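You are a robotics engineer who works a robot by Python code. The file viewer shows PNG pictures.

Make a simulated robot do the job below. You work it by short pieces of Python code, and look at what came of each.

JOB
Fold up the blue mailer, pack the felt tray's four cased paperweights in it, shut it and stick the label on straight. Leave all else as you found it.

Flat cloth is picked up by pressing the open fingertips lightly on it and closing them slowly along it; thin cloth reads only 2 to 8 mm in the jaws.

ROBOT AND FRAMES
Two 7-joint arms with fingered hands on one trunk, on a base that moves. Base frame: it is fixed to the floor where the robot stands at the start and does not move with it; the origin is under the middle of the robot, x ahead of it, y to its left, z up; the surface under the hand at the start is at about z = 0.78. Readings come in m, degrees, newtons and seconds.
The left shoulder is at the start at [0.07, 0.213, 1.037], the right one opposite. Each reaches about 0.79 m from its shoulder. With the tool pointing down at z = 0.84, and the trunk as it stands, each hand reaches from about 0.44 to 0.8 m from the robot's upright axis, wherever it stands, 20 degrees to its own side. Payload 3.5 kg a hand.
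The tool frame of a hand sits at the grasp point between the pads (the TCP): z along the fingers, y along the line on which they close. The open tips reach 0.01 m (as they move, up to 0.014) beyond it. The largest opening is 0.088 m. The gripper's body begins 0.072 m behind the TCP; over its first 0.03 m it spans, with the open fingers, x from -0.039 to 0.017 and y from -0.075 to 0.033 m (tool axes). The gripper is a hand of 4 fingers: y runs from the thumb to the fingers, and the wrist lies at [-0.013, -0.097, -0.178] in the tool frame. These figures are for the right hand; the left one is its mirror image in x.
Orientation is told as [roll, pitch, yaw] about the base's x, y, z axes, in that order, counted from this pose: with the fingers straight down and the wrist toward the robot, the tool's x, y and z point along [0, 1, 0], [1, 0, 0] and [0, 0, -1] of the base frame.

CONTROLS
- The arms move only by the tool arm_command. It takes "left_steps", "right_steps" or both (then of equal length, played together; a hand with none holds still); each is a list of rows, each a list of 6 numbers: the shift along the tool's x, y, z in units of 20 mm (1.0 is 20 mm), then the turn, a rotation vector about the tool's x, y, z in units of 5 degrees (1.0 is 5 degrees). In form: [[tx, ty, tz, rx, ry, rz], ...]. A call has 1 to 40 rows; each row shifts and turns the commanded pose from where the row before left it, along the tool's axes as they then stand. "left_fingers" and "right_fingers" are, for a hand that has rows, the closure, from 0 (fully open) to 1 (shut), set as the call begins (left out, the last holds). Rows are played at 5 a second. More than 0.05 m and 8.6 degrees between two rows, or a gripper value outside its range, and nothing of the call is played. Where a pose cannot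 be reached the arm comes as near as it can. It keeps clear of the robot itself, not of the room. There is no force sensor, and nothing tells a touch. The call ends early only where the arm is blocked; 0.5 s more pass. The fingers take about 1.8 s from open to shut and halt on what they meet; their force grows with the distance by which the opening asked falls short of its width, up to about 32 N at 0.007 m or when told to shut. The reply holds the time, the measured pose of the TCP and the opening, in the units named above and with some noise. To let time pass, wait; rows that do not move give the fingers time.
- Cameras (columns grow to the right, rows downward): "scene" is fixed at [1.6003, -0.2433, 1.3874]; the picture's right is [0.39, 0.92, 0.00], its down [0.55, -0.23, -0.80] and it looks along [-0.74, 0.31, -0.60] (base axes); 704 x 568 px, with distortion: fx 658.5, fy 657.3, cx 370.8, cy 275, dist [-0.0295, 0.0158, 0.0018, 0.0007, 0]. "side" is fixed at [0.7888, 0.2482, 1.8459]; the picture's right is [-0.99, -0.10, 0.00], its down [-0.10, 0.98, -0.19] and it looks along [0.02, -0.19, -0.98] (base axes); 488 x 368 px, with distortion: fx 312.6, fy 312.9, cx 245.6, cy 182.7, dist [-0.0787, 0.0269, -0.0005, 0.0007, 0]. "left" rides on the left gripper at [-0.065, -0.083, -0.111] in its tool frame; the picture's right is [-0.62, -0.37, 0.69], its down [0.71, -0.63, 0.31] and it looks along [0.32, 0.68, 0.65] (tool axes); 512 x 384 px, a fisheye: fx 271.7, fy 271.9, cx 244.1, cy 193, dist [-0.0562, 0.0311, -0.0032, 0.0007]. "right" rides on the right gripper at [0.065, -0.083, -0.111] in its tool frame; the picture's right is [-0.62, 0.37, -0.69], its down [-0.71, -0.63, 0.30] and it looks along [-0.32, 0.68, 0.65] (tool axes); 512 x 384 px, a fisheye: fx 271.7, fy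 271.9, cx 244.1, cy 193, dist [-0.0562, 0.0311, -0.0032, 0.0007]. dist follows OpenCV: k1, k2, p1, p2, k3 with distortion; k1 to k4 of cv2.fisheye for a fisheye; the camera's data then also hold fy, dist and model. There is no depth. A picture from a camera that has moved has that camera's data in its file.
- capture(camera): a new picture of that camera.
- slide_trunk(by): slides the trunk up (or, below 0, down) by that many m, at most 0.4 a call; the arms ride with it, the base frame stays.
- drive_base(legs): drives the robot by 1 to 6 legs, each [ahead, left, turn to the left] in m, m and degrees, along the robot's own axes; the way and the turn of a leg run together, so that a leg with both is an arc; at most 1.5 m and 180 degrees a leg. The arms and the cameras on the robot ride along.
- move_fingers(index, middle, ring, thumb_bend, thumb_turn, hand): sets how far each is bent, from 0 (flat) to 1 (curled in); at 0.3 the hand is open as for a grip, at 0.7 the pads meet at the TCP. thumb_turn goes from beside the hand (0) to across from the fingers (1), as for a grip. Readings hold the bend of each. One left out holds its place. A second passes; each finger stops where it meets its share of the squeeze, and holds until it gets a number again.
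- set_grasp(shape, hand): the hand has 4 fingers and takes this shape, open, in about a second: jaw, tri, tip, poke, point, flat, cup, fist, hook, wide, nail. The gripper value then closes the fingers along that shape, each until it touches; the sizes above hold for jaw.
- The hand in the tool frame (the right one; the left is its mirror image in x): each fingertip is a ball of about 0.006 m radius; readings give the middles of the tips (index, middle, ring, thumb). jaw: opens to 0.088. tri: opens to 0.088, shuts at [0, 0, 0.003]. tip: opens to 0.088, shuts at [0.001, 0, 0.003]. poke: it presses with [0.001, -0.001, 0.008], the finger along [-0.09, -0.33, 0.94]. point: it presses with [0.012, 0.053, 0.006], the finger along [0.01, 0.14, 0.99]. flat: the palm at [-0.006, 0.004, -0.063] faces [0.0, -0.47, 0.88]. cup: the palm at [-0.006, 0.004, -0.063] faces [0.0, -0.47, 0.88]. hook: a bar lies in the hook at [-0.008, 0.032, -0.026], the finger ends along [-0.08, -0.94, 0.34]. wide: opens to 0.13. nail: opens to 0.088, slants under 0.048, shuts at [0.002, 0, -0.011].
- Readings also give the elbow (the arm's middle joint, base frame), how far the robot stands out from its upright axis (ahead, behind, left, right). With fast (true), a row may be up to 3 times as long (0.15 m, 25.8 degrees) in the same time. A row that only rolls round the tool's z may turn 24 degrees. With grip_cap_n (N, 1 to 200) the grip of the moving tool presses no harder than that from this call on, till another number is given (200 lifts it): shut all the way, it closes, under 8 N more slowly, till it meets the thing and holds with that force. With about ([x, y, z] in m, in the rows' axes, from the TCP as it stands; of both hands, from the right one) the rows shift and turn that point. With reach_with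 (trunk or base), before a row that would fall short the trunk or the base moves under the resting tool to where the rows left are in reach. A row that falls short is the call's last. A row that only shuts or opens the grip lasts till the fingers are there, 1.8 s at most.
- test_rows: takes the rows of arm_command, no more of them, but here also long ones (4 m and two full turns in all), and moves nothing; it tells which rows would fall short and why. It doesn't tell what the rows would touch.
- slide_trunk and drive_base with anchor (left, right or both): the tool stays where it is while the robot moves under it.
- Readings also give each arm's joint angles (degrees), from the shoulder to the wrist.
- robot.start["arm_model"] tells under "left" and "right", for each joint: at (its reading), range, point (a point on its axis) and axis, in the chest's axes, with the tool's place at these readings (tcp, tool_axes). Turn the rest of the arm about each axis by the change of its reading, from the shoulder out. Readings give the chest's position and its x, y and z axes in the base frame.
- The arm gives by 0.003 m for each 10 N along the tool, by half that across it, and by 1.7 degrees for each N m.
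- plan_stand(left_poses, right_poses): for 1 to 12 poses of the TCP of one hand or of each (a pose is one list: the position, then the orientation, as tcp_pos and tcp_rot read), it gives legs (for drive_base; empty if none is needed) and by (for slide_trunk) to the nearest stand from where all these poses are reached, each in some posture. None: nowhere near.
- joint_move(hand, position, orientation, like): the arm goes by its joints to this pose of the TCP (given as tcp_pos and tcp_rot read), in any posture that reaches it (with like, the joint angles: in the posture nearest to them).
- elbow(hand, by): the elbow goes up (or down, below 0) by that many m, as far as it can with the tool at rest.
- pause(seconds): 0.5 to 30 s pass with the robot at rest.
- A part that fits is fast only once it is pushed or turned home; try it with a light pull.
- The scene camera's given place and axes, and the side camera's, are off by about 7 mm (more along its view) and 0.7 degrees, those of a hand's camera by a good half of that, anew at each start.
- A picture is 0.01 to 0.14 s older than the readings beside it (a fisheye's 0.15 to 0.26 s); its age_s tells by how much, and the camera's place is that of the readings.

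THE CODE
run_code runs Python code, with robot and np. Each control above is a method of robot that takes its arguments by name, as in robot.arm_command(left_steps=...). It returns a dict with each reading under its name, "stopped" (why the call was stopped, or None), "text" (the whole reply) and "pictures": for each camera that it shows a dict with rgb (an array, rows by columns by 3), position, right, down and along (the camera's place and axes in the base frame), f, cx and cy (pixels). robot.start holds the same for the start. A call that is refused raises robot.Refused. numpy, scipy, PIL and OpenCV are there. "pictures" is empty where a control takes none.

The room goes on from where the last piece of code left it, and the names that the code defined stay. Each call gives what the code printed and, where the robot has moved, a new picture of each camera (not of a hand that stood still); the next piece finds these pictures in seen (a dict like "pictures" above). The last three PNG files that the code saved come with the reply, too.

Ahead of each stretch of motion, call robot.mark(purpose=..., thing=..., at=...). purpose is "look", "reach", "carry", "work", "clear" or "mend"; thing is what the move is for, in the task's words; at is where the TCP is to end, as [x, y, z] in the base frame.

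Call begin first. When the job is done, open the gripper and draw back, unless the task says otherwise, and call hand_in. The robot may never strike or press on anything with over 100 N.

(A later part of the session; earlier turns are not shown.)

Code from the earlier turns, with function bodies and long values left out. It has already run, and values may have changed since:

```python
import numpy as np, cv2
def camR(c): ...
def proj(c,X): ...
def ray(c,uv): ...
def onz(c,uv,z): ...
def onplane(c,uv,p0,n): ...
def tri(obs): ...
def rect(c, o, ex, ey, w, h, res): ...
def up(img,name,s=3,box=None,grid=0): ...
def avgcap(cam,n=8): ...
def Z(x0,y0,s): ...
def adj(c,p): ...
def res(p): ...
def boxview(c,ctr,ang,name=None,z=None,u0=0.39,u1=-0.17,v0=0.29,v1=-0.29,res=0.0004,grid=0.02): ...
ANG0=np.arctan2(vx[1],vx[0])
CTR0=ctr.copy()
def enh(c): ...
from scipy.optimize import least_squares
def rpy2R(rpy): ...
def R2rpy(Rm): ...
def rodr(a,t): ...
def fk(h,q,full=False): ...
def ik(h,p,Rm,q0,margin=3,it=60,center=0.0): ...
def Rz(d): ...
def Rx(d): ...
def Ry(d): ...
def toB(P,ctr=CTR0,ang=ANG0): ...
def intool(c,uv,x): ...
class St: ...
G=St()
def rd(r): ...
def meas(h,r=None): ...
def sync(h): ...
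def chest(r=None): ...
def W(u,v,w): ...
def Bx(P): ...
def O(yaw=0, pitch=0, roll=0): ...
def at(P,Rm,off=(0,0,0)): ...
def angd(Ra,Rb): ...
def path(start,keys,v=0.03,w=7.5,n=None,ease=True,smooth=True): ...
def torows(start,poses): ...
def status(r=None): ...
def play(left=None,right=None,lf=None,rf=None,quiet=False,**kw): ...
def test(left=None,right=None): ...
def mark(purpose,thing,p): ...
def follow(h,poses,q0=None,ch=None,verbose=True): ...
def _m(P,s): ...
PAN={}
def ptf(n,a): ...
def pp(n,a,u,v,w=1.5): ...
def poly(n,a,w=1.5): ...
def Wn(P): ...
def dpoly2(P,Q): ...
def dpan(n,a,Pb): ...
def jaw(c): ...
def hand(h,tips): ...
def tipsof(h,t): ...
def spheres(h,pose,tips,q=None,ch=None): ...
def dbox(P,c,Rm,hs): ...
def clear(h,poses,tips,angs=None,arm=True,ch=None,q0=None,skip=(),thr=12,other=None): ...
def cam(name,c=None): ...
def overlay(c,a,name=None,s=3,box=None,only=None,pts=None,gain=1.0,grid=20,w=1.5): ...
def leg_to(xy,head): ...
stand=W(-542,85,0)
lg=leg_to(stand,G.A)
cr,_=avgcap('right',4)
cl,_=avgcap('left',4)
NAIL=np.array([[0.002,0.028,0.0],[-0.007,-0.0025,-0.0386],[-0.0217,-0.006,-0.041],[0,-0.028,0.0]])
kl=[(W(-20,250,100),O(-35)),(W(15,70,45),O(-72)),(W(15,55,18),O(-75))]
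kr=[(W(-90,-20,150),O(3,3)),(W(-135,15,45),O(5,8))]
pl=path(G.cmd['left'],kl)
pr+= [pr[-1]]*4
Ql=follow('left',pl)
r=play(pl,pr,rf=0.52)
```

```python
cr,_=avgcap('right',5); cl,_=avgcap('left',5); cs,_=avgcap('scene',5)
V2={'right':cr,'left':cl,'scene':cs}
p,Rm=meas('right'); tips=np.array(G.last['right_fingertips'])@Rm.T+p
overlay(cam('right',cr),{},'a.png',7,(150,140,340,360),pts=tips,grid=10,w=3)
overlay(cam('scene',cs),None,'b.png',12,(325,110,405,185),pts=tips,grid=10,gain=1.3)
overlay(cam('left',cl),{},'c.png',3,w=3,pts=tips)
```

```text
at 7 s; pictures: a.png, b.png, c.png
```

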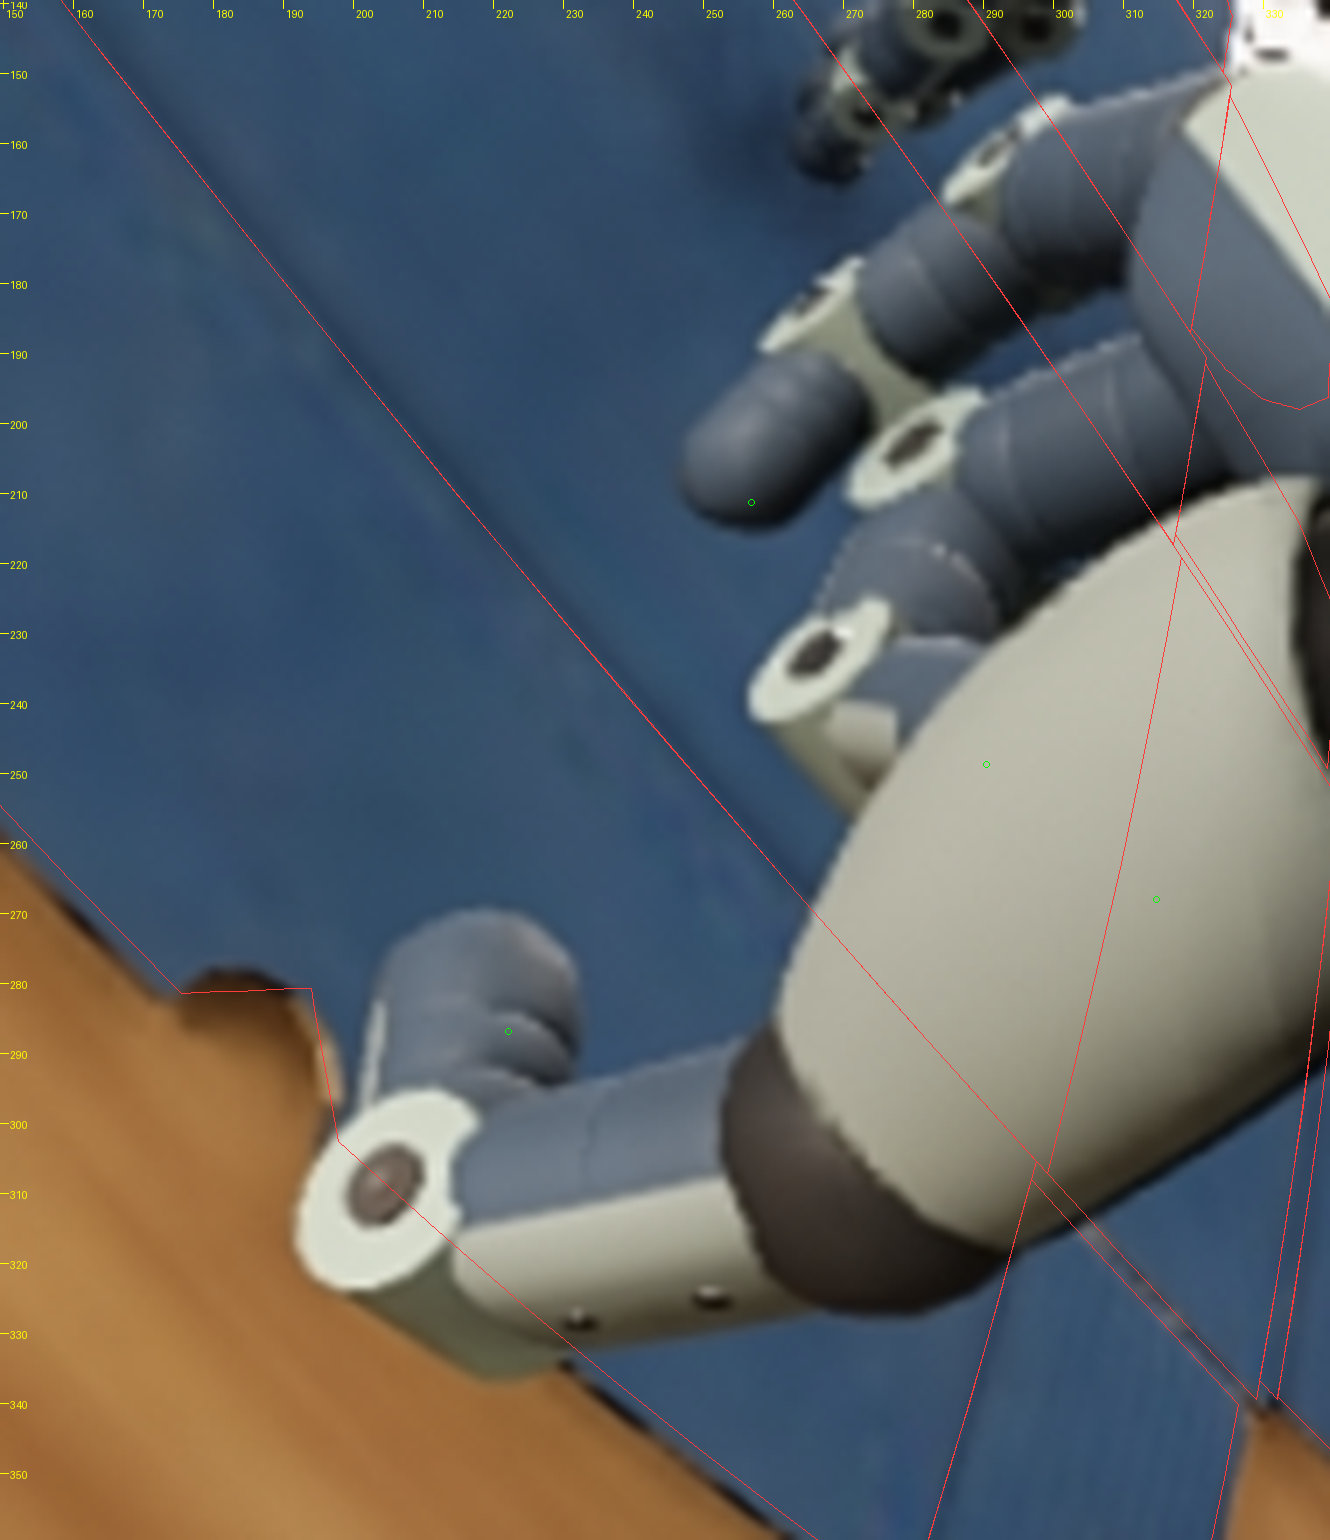

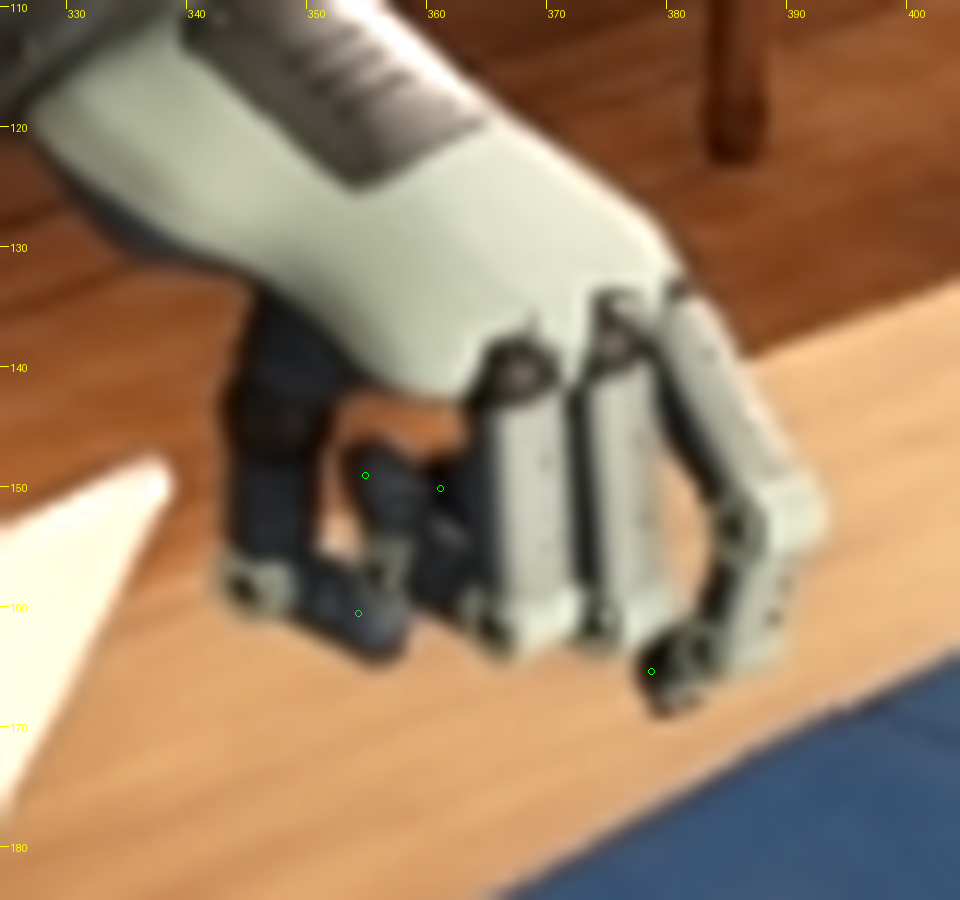

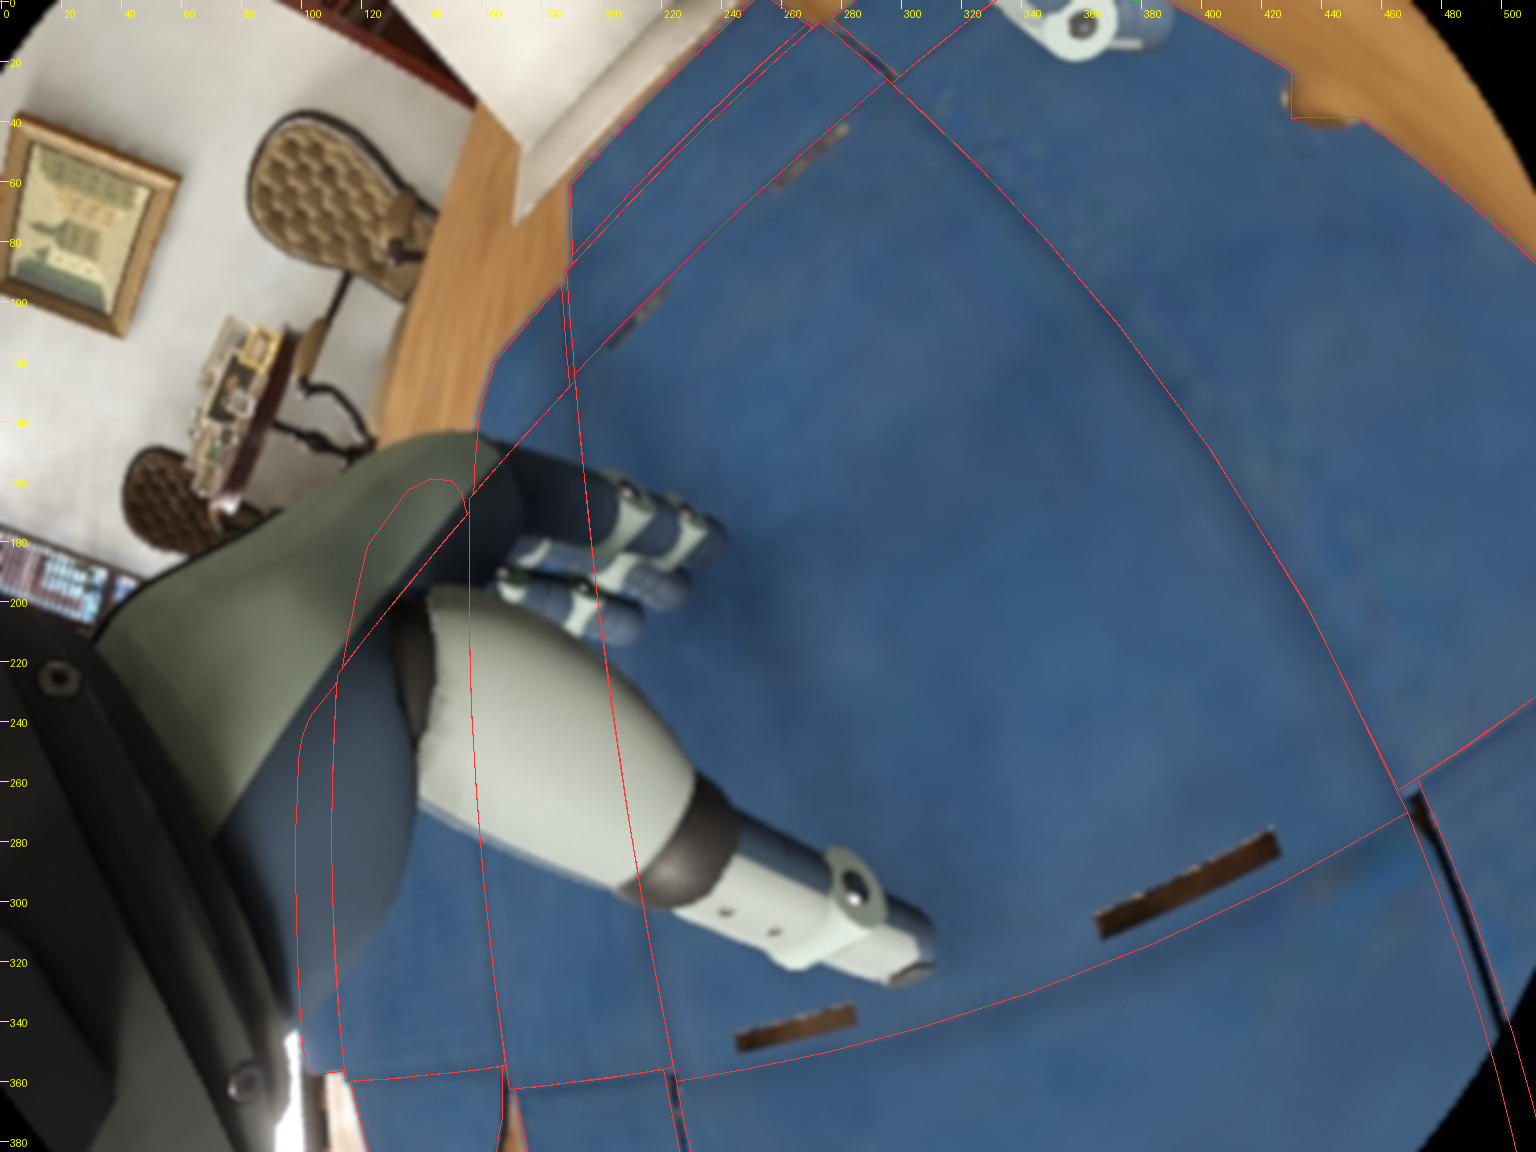

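```python
c=cam('right',V2['right']); pt,Rt=meas('right'); z7=Z(150,140,7)
print('IP pin',intool(c,z7(385,1183),0.008),'tip centre',intool(c,z7(478,1003),0.0),'tip end',intool(c,z7(490,908),0.0))
print('idx tip centre',intool(c,z7(750,465),0.0005),'idx DIP',intool(c,z7(812,300),0.009),'mid PIP',intool(c,z7(907,447),0.001),'mid DIP',intool(c,z7(817,657),0.0))
def avgread(n=1): return G.last
mark('reach','blue mailer',W(15,55,9.5))
r=play([(W(15,55,13),O(-75,1)),(W(15,55,10.5),O(-75,1)),(W(15,55,9.5),O(-75,1))])
```

```text
IP pin [ 0.008  -0.0456 -0.0199] tip centre [ 0.     -0.0252 -0.0069] tip end [-0.     -0.0158 -0.0021]
idx tip centre [ 0.0005  0.0323 -0.0072] idx DIP [ 0.009   0.0404 -0.0179] mid PIP [ 0.001   0.0254 -0.028 ] mid DIP [-0.      0.0039 -0.0266]
left B [15.6 54.2 12.1] err mm [ 0.6 -0.8  2.6] deg 0.4 jaw gap 0.0877 bend [0.3, 0.3, 0.3, 0.3, 0.97] q [118.1, -10.3, 6.2, 72.9, -34.8, -20.7, -43.2]
    tips B [[23.3, 5.4, 11.5], [37.7, 8.7, 9.7], [50.4, 11.6, 13.4], [2.5, 103.1, 10.3]]
right B [-136.3   13.1   46.5] err mm [-1.3 -1.9  1.5] deg 0.5 nail gap 0.0432 bend [0.57, 0.93, 0.95, 0.38, 1.0] q [135.9, 3.3, 48.4, 140.1, 55.8, 32.2, 32.5]
    tips B [[-111.7, 15.8, 60.1], [-143.8, 4.4, 84.7], [-146.7, -9.4, 91.0], [-165.5, 10.3, 54.7]]
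t 8.2 stopped None chest [0.1981, 0.0598, 1.0372]
at 8 s; pictures: scene, left, side
```

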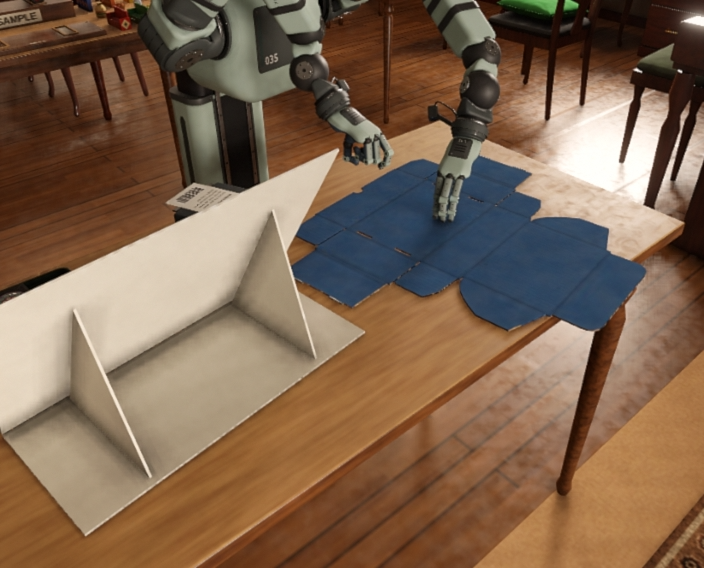

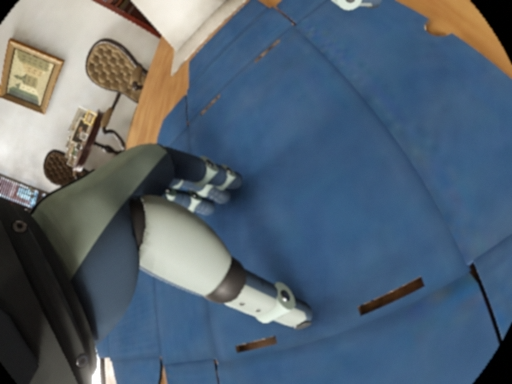

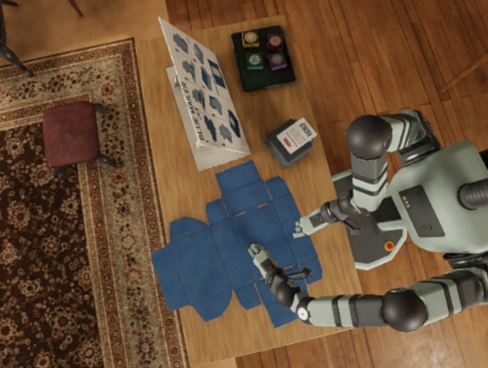

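```python
pl=path(G.cmd['left'],[(W(15,138,9.5),O(-75,1))],v=0.014)
mark('carry','blue mailer',pl[-1])
r=play(pl)
mark('reach','blue mailer front wall',W(-130,15,8))
r=rd(robot.move_fingers(index=0.92,hand='right')); status(); print(r['right_fingertips'])
```

```text
left B [ 13.1 136.1  11.6] err mm [-1.9 -1.9  2.1] deg 0.3 jaw gap 0.0824 bend [0.3, 0.3, 0.3, 0.34, 0.97] q [119.8, -2.1, 0.0, 78.7, -40.5, -21.6, -50.8]
    tips B [[20.7, 87.4, 11.2], [35.1, 90.6, 9.4], [47.8, 93.5, 13.0], [0.0, 185.0, 9.6]]
right B [-136.2   13.    46.2] err mm [-1.2 -2.   1.2] deg 0.5 nail gap 0.0432 bend [0.57, 0.93, 0.95, 0.38, 1.0] q [135.8, 3.3, 48.3, 140.0, 55.8, 32.2, 32.4]
    tips B [[-111.6, 15.7, 59.8], [-143.7, 4.4, 84.4], [-146.6, -9.5, 90.7], [-165.4, 10.3, 54.4]]
t 10.0 stopped None chest [0.1981, 0.0598, 1.0372]
left B [ 13.6 138.   11.7] err mm [-1.4  0.   2.2] deg 0.4 jaw gap 0.083 bend [0.3, 0.3, 0.3, 0.34, 0.97] q [119.9, -1.9, -0.1, 78.7, -40.6, -21.6, -50.9]
    tips B [[21.2, 89.3, 11.4], [34.9, 91.9, 8.3], [48.3, 95.4, 13.3], [0.3, 187.3, 9.9]]
right B [-136.4   13.2   46.4] err mm [-1.4 -1.8  1.4] deg 0.5 fingers gap 0.0137 bend [0.87, 0.93, 0.95, 0.38, 1.0] q [135.8, 3.4, 48.3, 140.0, 55.8, 32.2, 32.4]
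    tips B [[-146.7, 15.8, 75.5], [-143.9, 4.6, 84.6], [-146.9, -9.2, 90.9], [-165.7, 10.5, 54.6]]
t 11.3 stopped None chest [0.1963, 0.0598, 1.0372]
[[0.0036, -0.006, -0.0302], [-0.0077, -0.003, -0.039], [-0.0212, -0.0063, -0.0459], [0.0, -0.028, -0.0121]]
at 11 s; pictures: scene, right, left, side
```

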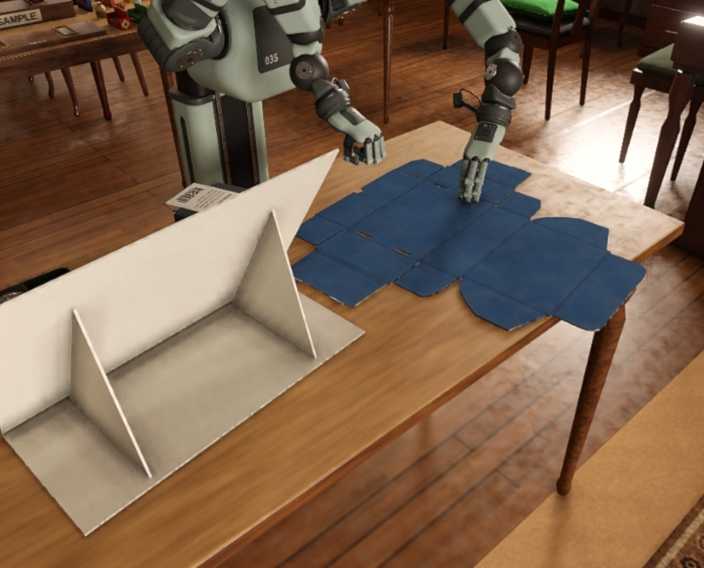

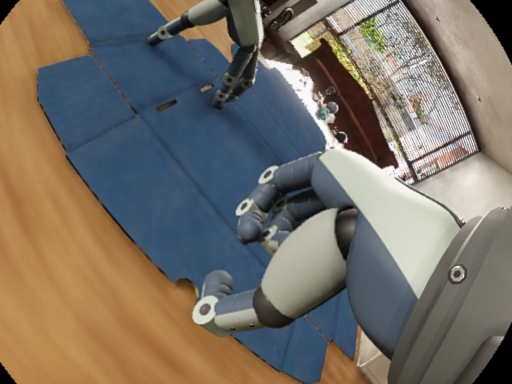

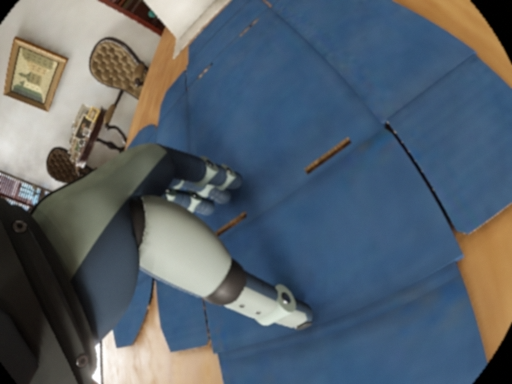

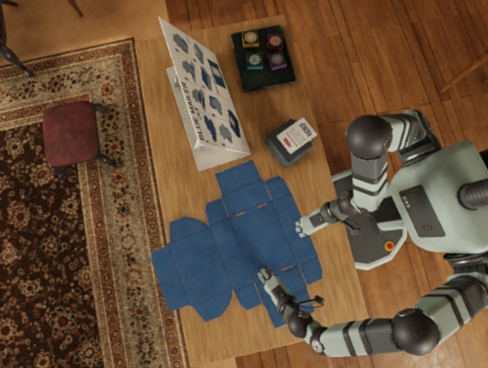

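```python
NE=np.array([0,-0.022,-0.0035])   # nail edge estimate in tool frame
Ro=O(5,3)
pr=path(G.cmd['right'],[at(W(-163,32,12),Ro,NE),at(W(-162,33,3),Ro,NE),at(W(-162,33,-2),Ro,NE)],v=0.014)
mark('reach','blue mailer front wall',pr[-1])
r=play(right=pr); print(r['right_fingertips'])
```

```text
left B [ 13.9 137.5  12.2] err mm [-1.1 -0.5  2.7] deg 0.3 jaw gap 0.0881 bend [0.3, 0.3, 0.3, 0.3, 0.97] q [119.7, -1.9, 0.0, 78.4, -40.7, -21.9, -50.8]
    tips B [[21.3, 88.7, 11.8], [37.1, 92.0, 9.8], [48.5, 94.7, 13.6], [0.6, 186.8, 10.5]]
right B [-142.4   34.7   -2.5] err mm [-2.5 -0.2  1.8] deg 0.1 fingers gap 0.0141 bend [0.92, 0.93, 0.95, 0.38, 1.0] q [126.9, -1.6, 47.2, 133.4, 54.9, 32.4, 31.6]
    tips B [[-158.1, 38.2, 31.8], [-146.7, 26.7, 36.3], [-149.1, 12.9, 43.1], [-170.9, 32.2, 8.2]]
t 12.8 stopped None chest [0.1965, 0.0602, 1.0374]
[[0.0048, -0.0136, -0.035], [-0.0077, -0.003, -0.039], [-0.0212, -0.0063, -0.0459], [0.0, -0.028, -0.0121]]
at 13 s; pictures: scene, right, left, side
```

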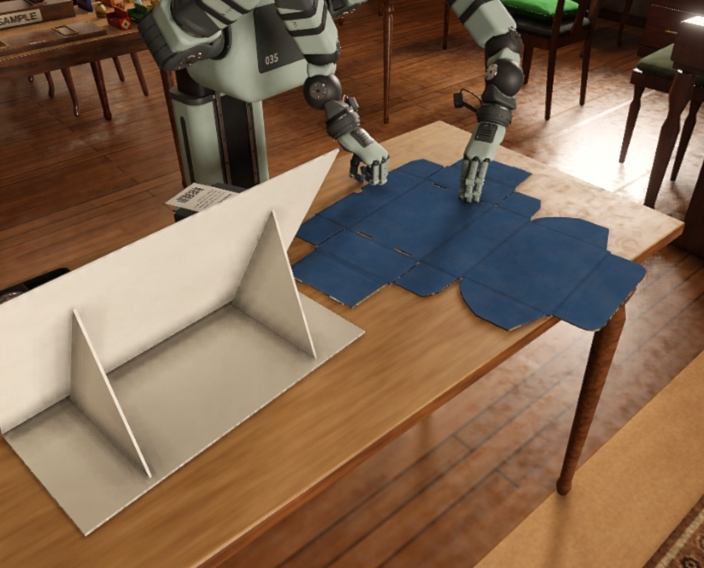

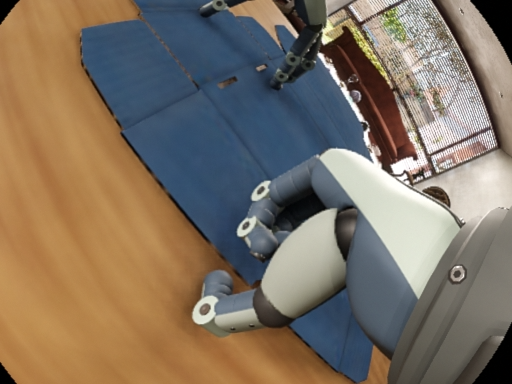

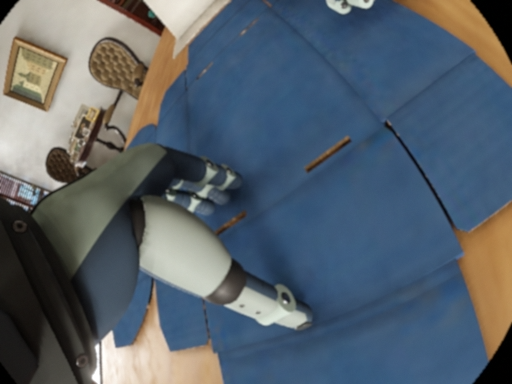

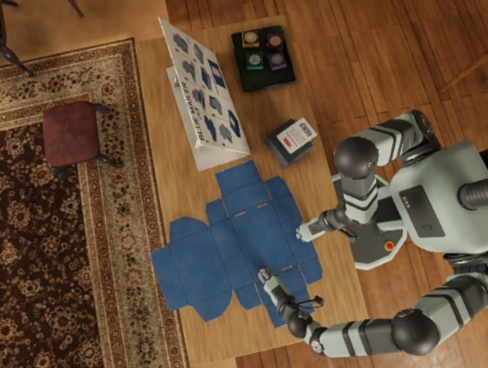

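```python
r=play(right=[at(W(-159,33,-3.5),Ro,NE),at(W(-156,33,-4.5),Ro,NE)]); print(r['right_fingertips'])
cr,_=avgcap('right',3)
up(cr['rgb'],'a.png',8,(160,200,310,350),grid=10)
```

```text
left B [ 14.3 137.8  12.5] err mm [-0.7 -0.2  3. ] deg 0.4 jaw gap 0.0881 bend [0.3, 0.3, 0.3, 0.3, 0.97] q [119.7, -1.9, 0.0, 78.3, -40.6, -21.9, -50.8]
    tips B [[21.8, 89.1, 12.1], [35.3, 91.6, 10.1], [49.0, 95.2, 14.0], [1.0, 187.1, 10.8]]
right B [-136.4   33.9   -3.2] err mm [-2.5 -1.1  3.6] deg 0.3 fingers gap 0.0141 bend [0.92, 0.93, 0.95, 0.38, 1.0] q [126.5, -0.8, 46.7, 132.2, 53.8, 32.1, 29.4]
    tips B [[-152.1, 37.2, 31.1], [-140.6, 25.7, 35.6], [-143.0, 11.9, 42.3], [-164.9, 31.3, 7.5]]
t 13.6 stopped None chest [0.196, 0.06, 1.0375]
[[0.0048, -0.0136, -0.035], [-0.0077, -0.003, -0.039], [-0.0212, -0.0063, -0.0459], [0.0, -0.028, -0.0121]]
at 14 s; pictures: scene, right, side, a.png
```

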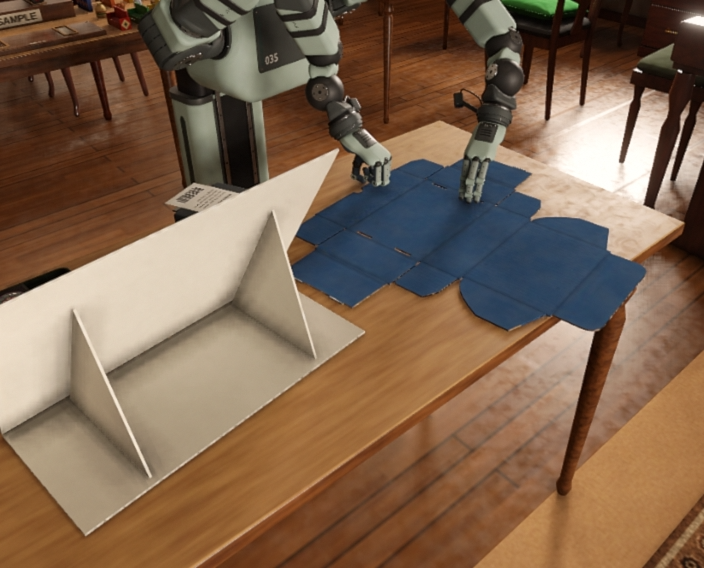

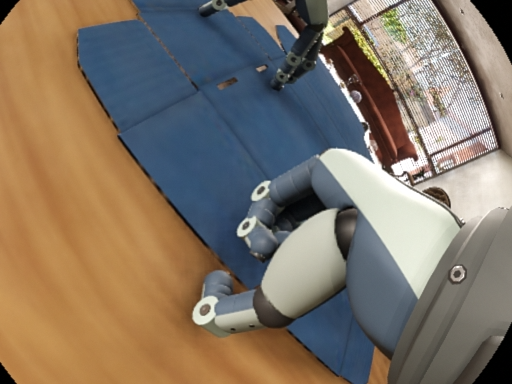

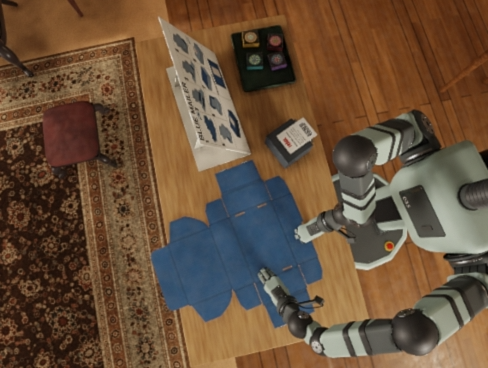

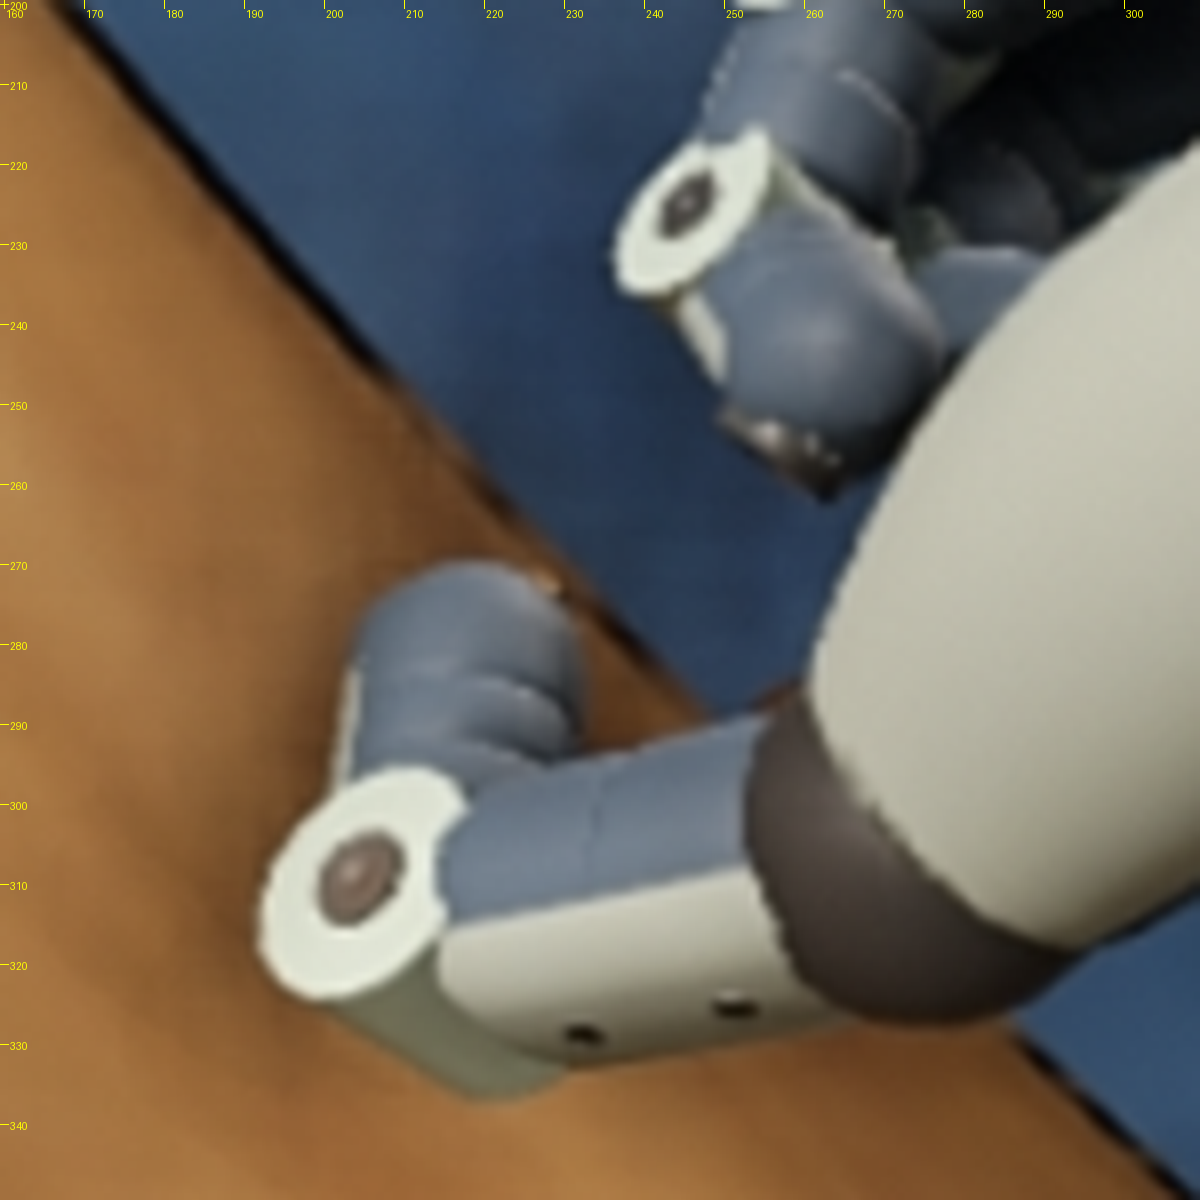

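```python
mark('work','blue mailer front wall',at(W(-143,33,-4),Ro,NE))
r=play(right=[at(W(u,33,-4),Ro,NE) for u in (-152,-149,-146,-143)]); print(r['right_fingertips'])
cr,_=avgcap('right',3)
overlay(cam('right',cr),{},'a.png',4,(60,0,400,384),grid=20,w=3)
```

```text
left B [ 14.1 137.4  12.1] err mm [-0.9 -0.6  2.6] deg 0.2 jaw gap 0.0818 bend [0.3, 0.29, 0.3, 0.35, 0.97] q [119.6, -1.9, 0.0, 78.2, -40.5, -22.0, -50.7]
    tips B [[21.6, 88.6, 11.6], [36.9, 90.7, 10.4], [48.7, 94.7, 13.4], [1.4, 185.6, 9.9]]
right B [-124.7   34.7   -2.9] err mm [-3.8 -0.2  3.4] deg 0.3 fingers gap 0.0149 bend [0.92, 0.93, 0.95, 0.38, 1.0] q [126.1, 0.6, 46.1, 129.9, 52.1, 31.3, 25.5]
    tips B [[-140.3, 38.0, 31.4], [-128.9, 26.5, 35.9], [-131.3, 12.7, 42.6], [-154.5, 31.6, 6.7]]
t 14.7 stopped None chest [0.1959, 0.0597, 1.0374]
[[0.0048, -0.0136, -0.035], [-0.0077, -0.003, -0.039], [-0.0212, -0.0063, -0.0459], [-0.0004, -0.0294, -0.011]]
at 15 s; pictures: scene, right, left, side, a.png
```

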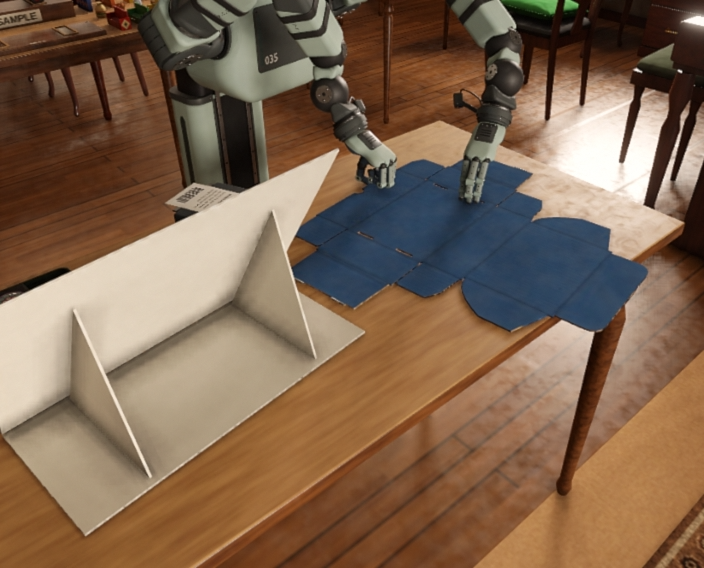

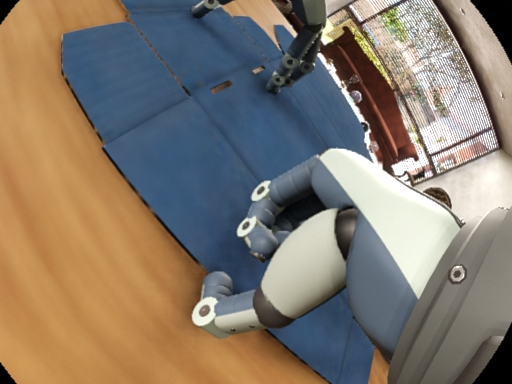

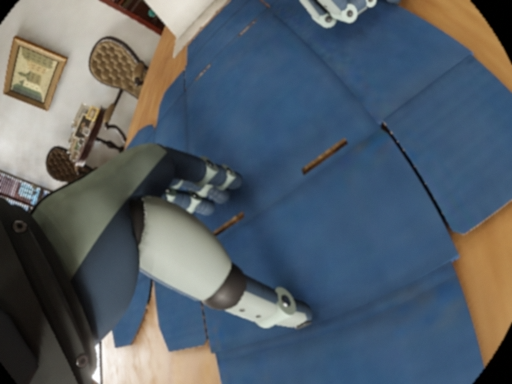

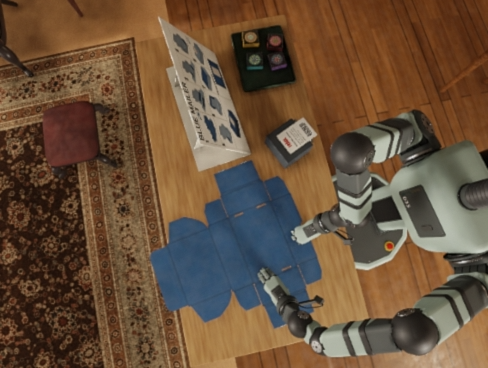

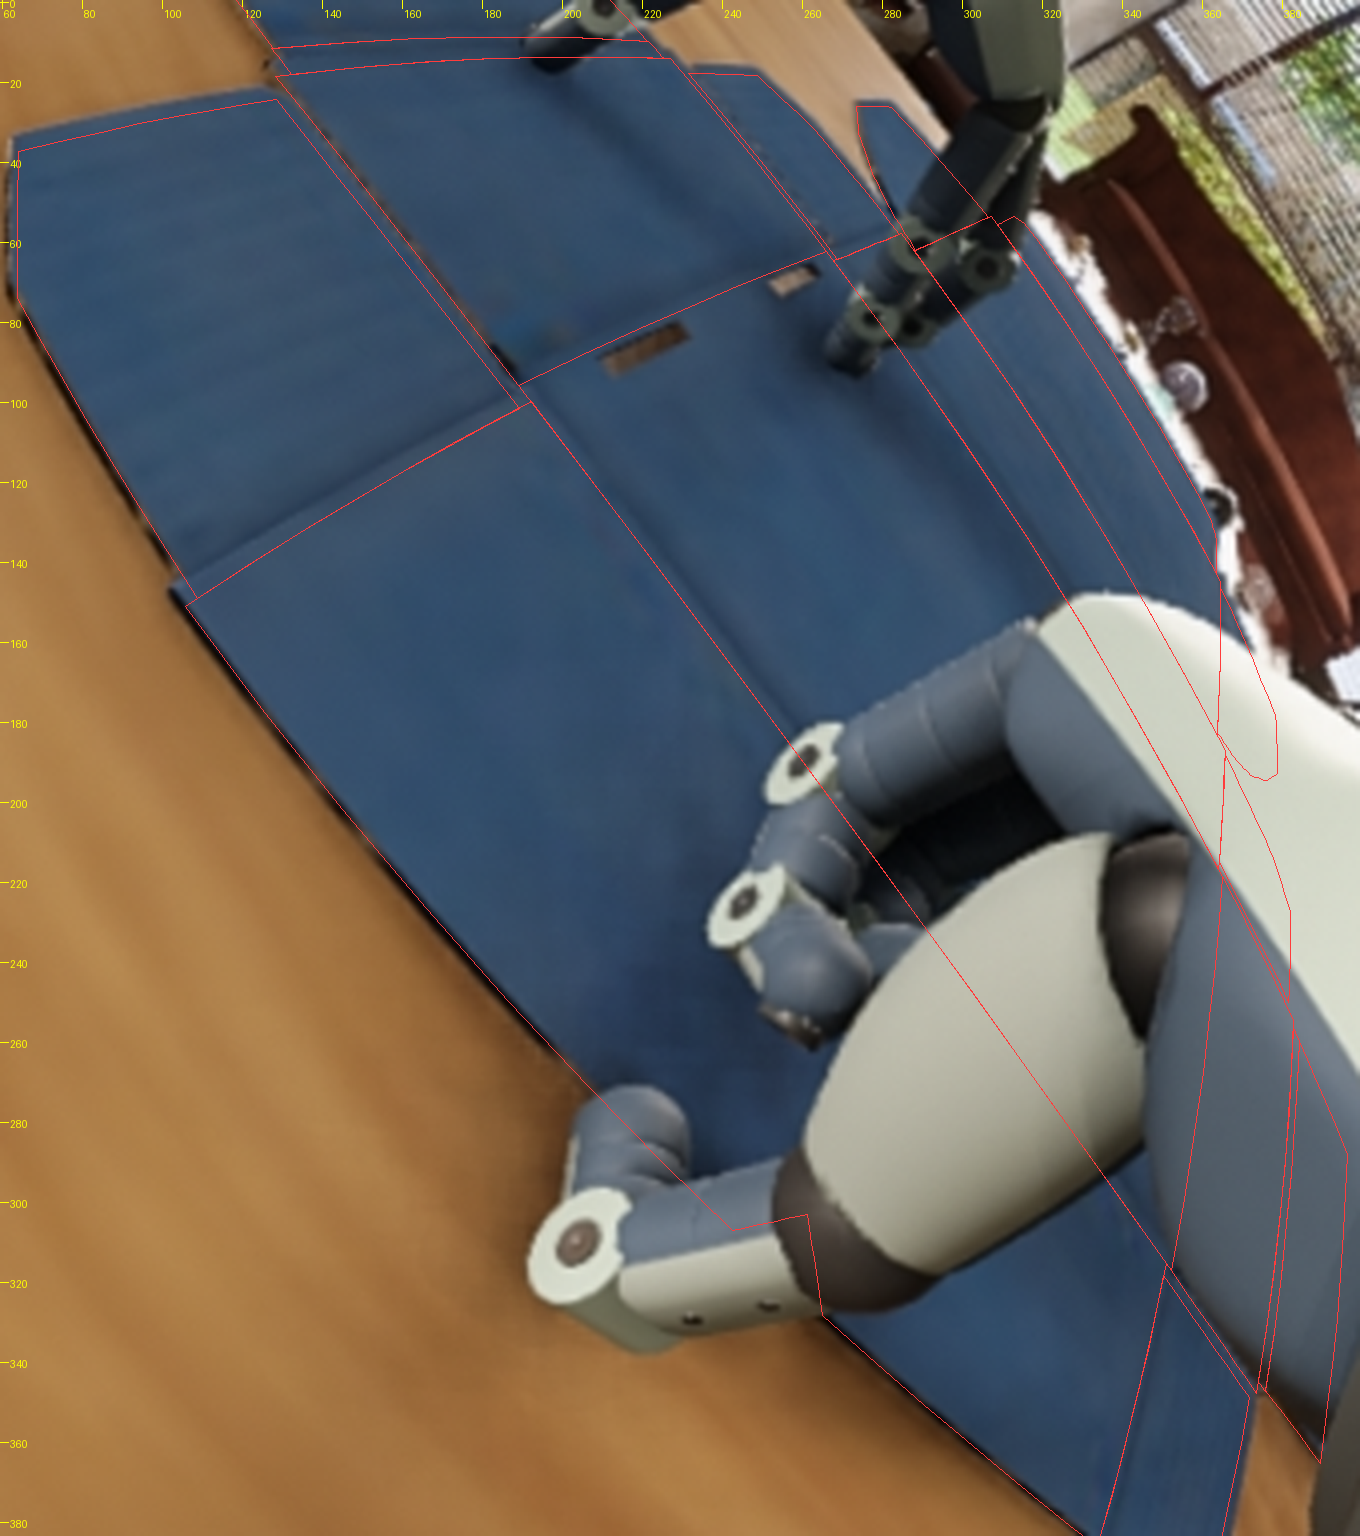

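```python
lib5=r'''
from scipy.ndimage import map_coordinates, gaussian_filter
def blue(c):
    f=c['rgb'].astype(float); return (f[...,2]-f[...,0])/(f.sum(-1)+30)
def handmask(c,pad=0.008):
    m=np.zeros(c['rgb'].shape[:2],np.uint8)
    for h in ['left','right']:
        P,r,N=spheres(h,meas(h),G.last[h+'_fingertips'],G.last[h+'_joint angles'])
        for x,rr_,n in zip(P,r,N):
            d=np.linalg.norm(x-c['position'])
            if d<0.03 or ((x-c['position'])@c['along'])<0.1*d: continue
            uv=proj(c,x)[0]; cv2.circle(m,(int(uv[0]),int(uv[1])),int(c['f']*np.arcsin(min(.95,(rr_+pad)/d)))+1,1,-1)
    return m
def sil(c,a,SS=2):
    h,w=c['rgb'].shape[:2]; m=np.zeros((h*SS,w*SS),np.uint8)
    for n in PAN:
      for ww in (0,3):
        Q=Wn(poly(n,a,ww)); Q=np.vstack([np.linspace(A,B_,6)[:-1] for A,B_ in zip(Q,np.roll(Q,-1,0))])
        if (((Q-c['position'])@c['along'])<-0.02).any(): continue
        cv2.fillPoly(m,[np.round(((proj(c,Q)+.5)*SS-.5)*8).astype(np.int32)],1,shift=3)
    return m
def fitbox(cs,a,free=(),pose=True,iters=4,rng=7,verbose=True,prior=0.0):
    # silhouette edge fit; cs: adjusted cameras
    a=dict(a); BL=[gaussian_filter(blue(c),0.6) for c in cs]; HM=[handmask(c) for c in cs]; a0=dict(a)
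    for it in range(iters):
        M=[]
        for ci,c in enumerate(cs):
            m=sil(c,a); H,Wd=HM[ci].shape
            for n in PAN:
                Pn=PAN[n]; Rm,t=ptf(n,a); camB=(Bx(c['position'])-t)@Rm
                for A,B_ in zip(Pn,np.roll(Pn,-1,0)):
                    l=np.linalg.norm(B_-A); k=int(l/7)
                    if k<1: continue
                    e=(B_-A)/l; no=np.array([e[1],-e[0]])
                    if dpoly2(((A+B_)/2+no*1.0)[None],Pn)[0]==0: no=-no
                    for s in (np.arange(k)+.5)/k:
                        x=A+(B_-A)*s; facing=(camB[:2]-x)@no>0; top=camB[2]>1.5
                        x3=np.r_[x,(3. if top else 0.) if not facing else (2. if top else 1.)]
                        Xw=Wn(np.array([x3,x3+np.r_[e,0],x3+np.r_[no,0]])@Rm.T+t)
                        if (Xw[0]-c['position'])@c['along']<0.02: continue
                        uv=proj(c,Xw); tg=uv[1]-uv[0]; tg/=np.linalg.norm(tg); nn=np.array([tg[1],-tg[0]])
                        if nn@(uv[2]-uv[0])<0: nn=-nn
                        p0=uv[0]
                        if not(rng+2<p0[0]<Wd-rng-3 and rng+2<p0[1]<H-rng-3): continue
                        if HM[ci][int(p0[1]),int(p0[0])]: continue
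                        if any(m[int((p0[1]+nn[1]*d+.5)*2),int((p0[0]+nn[0]*d+.5)*2)] for d in (2,4)): continue
                        ts=np.arange(-rng,rng+.01,.25); pr=map_coordinates(BL[ci],[p0[1]+nn[1]*ts,p0[0]+nn[0]*ts],order=1)
                        g=pr[4:]-pr[:-4]; j=np.argmin(g)
                        if g[j]>-0.045 or pr[max(0,j-5)]<0.03: continue
                        M.append((ci,n,x3,p0+nn*ts[j+2],nn))
        grp={}
        for ci,n,x3,q,nn in M: grp.setdefault((ci,n),[]).append(np.r_[x3,q,nn])
        grp={k:np.array(v) for k,v in grp.items()}; C_,A_=G.C.copy(),G.A
        def setp(p):
            if pose: G.C=C_+(Rz(A_)@np.r_[p[:2],0])[:2]/1000; G.A=A_+p[2]
            b=dict(a)
            for i,n in enumerate(free): b[n]=a.get(n,0)+p[3+i]
            return b
        def res(p):
            b=setp(p); r=[]
            for (ci,n),v in grp.items():
                Rm,t=ptf(n,b); r.append(((proj(cs[ci],Wn(v[:,:3]@Rm.T+t))-v[:,3:5])*v[:,5:7]).sum(1))
            return np.r_[np.concatenate(r),p*0.02,[prior*(b[n]-a0.get(n,0)) for n in free]]
        sol=least_squares(res,np.zeros(3+len(free)),loss='cauchy',f_scale=0.8,diff_step=None,x_scale=1.0); a=setp(sol.x); rng=max(3,rng-2)
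    if verbose:
        r=res(sol.x); d=(G.C-CTR0[:2])@Rz(np.degrees(ANG0))[:2,:2]*1000
        print('fit: shift from start',np.round(d,1),'ang %.2f'%G.A,{n:round(float(a[n]),1) for n in free},'n',len(M),'med %.2f'%np.median(np.abs(r)),{n:sum(len(v) for k,v in grp.items() if k[1]==n) for n in free})
    return a
def shots(names=('scene','side','left','right'),n=3):
    G.sh={k:cam(k,avgcap(k,n)[0]) for k in names}; return G.sh
'''
open('lib5.py','w').write(lib5); exec(lib5)
import time; t0=time.time()
sh=shots()
A=fitbox([sh['scene'],sh['side'],sh['left'],sh['right']],{},free=('F',)); print(time.time()-t0)
overlay(sh['scene'],A,'a.png',7,(290,140,480,260),w=3,grid=10)
overlay(sh['right'],A,'b.png',4,(60,0,400,384),grid=20,w=3)
status()
```

```text
fit: shift from start [ 2.3 -0.7] ang 27.84 {'F': -1.6} n 644 med 0.48 {'F': 55}
21.553669691085815
left B [ 13.  138.   12.1] err mm [-0.9 -0.6  2.6] deg 0.2 jaw gap 0.0818 bend [0.3, 0.29, 0.3, 0.35, 0.97] q [119.6, -1.9, 0.0, 78.2, -40.5, -22.0, -50.7]
    tips B [[20.1, 89.2, 11.6], [35.3, 91.1, 10.4], [47.2, 95.0, 13.4], [0.7, 186.3, 9.9]]
right B [-126.7   36.4   -2.9] err mm [-3.8 -0.2  3.4] deg 0.3 fingers gap 0.0149 bend [0.92, 0.93, 0.95, 0.38, 1.0] q [126.1, 0.6, 46.1, 129.9, 52.1, 31.3, 25.5]
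    tips B [[-142.3, 39.9, 31.4], [-130.9, 28.3, 35.9], [-133.4, 14.5, 42.6], [-156.5, 33.6, 6.7]]
t 14.7 stopped None chest [0.1959, 0.0597, 1.0374]
at 18 s; pictures: a.png, b.png
```

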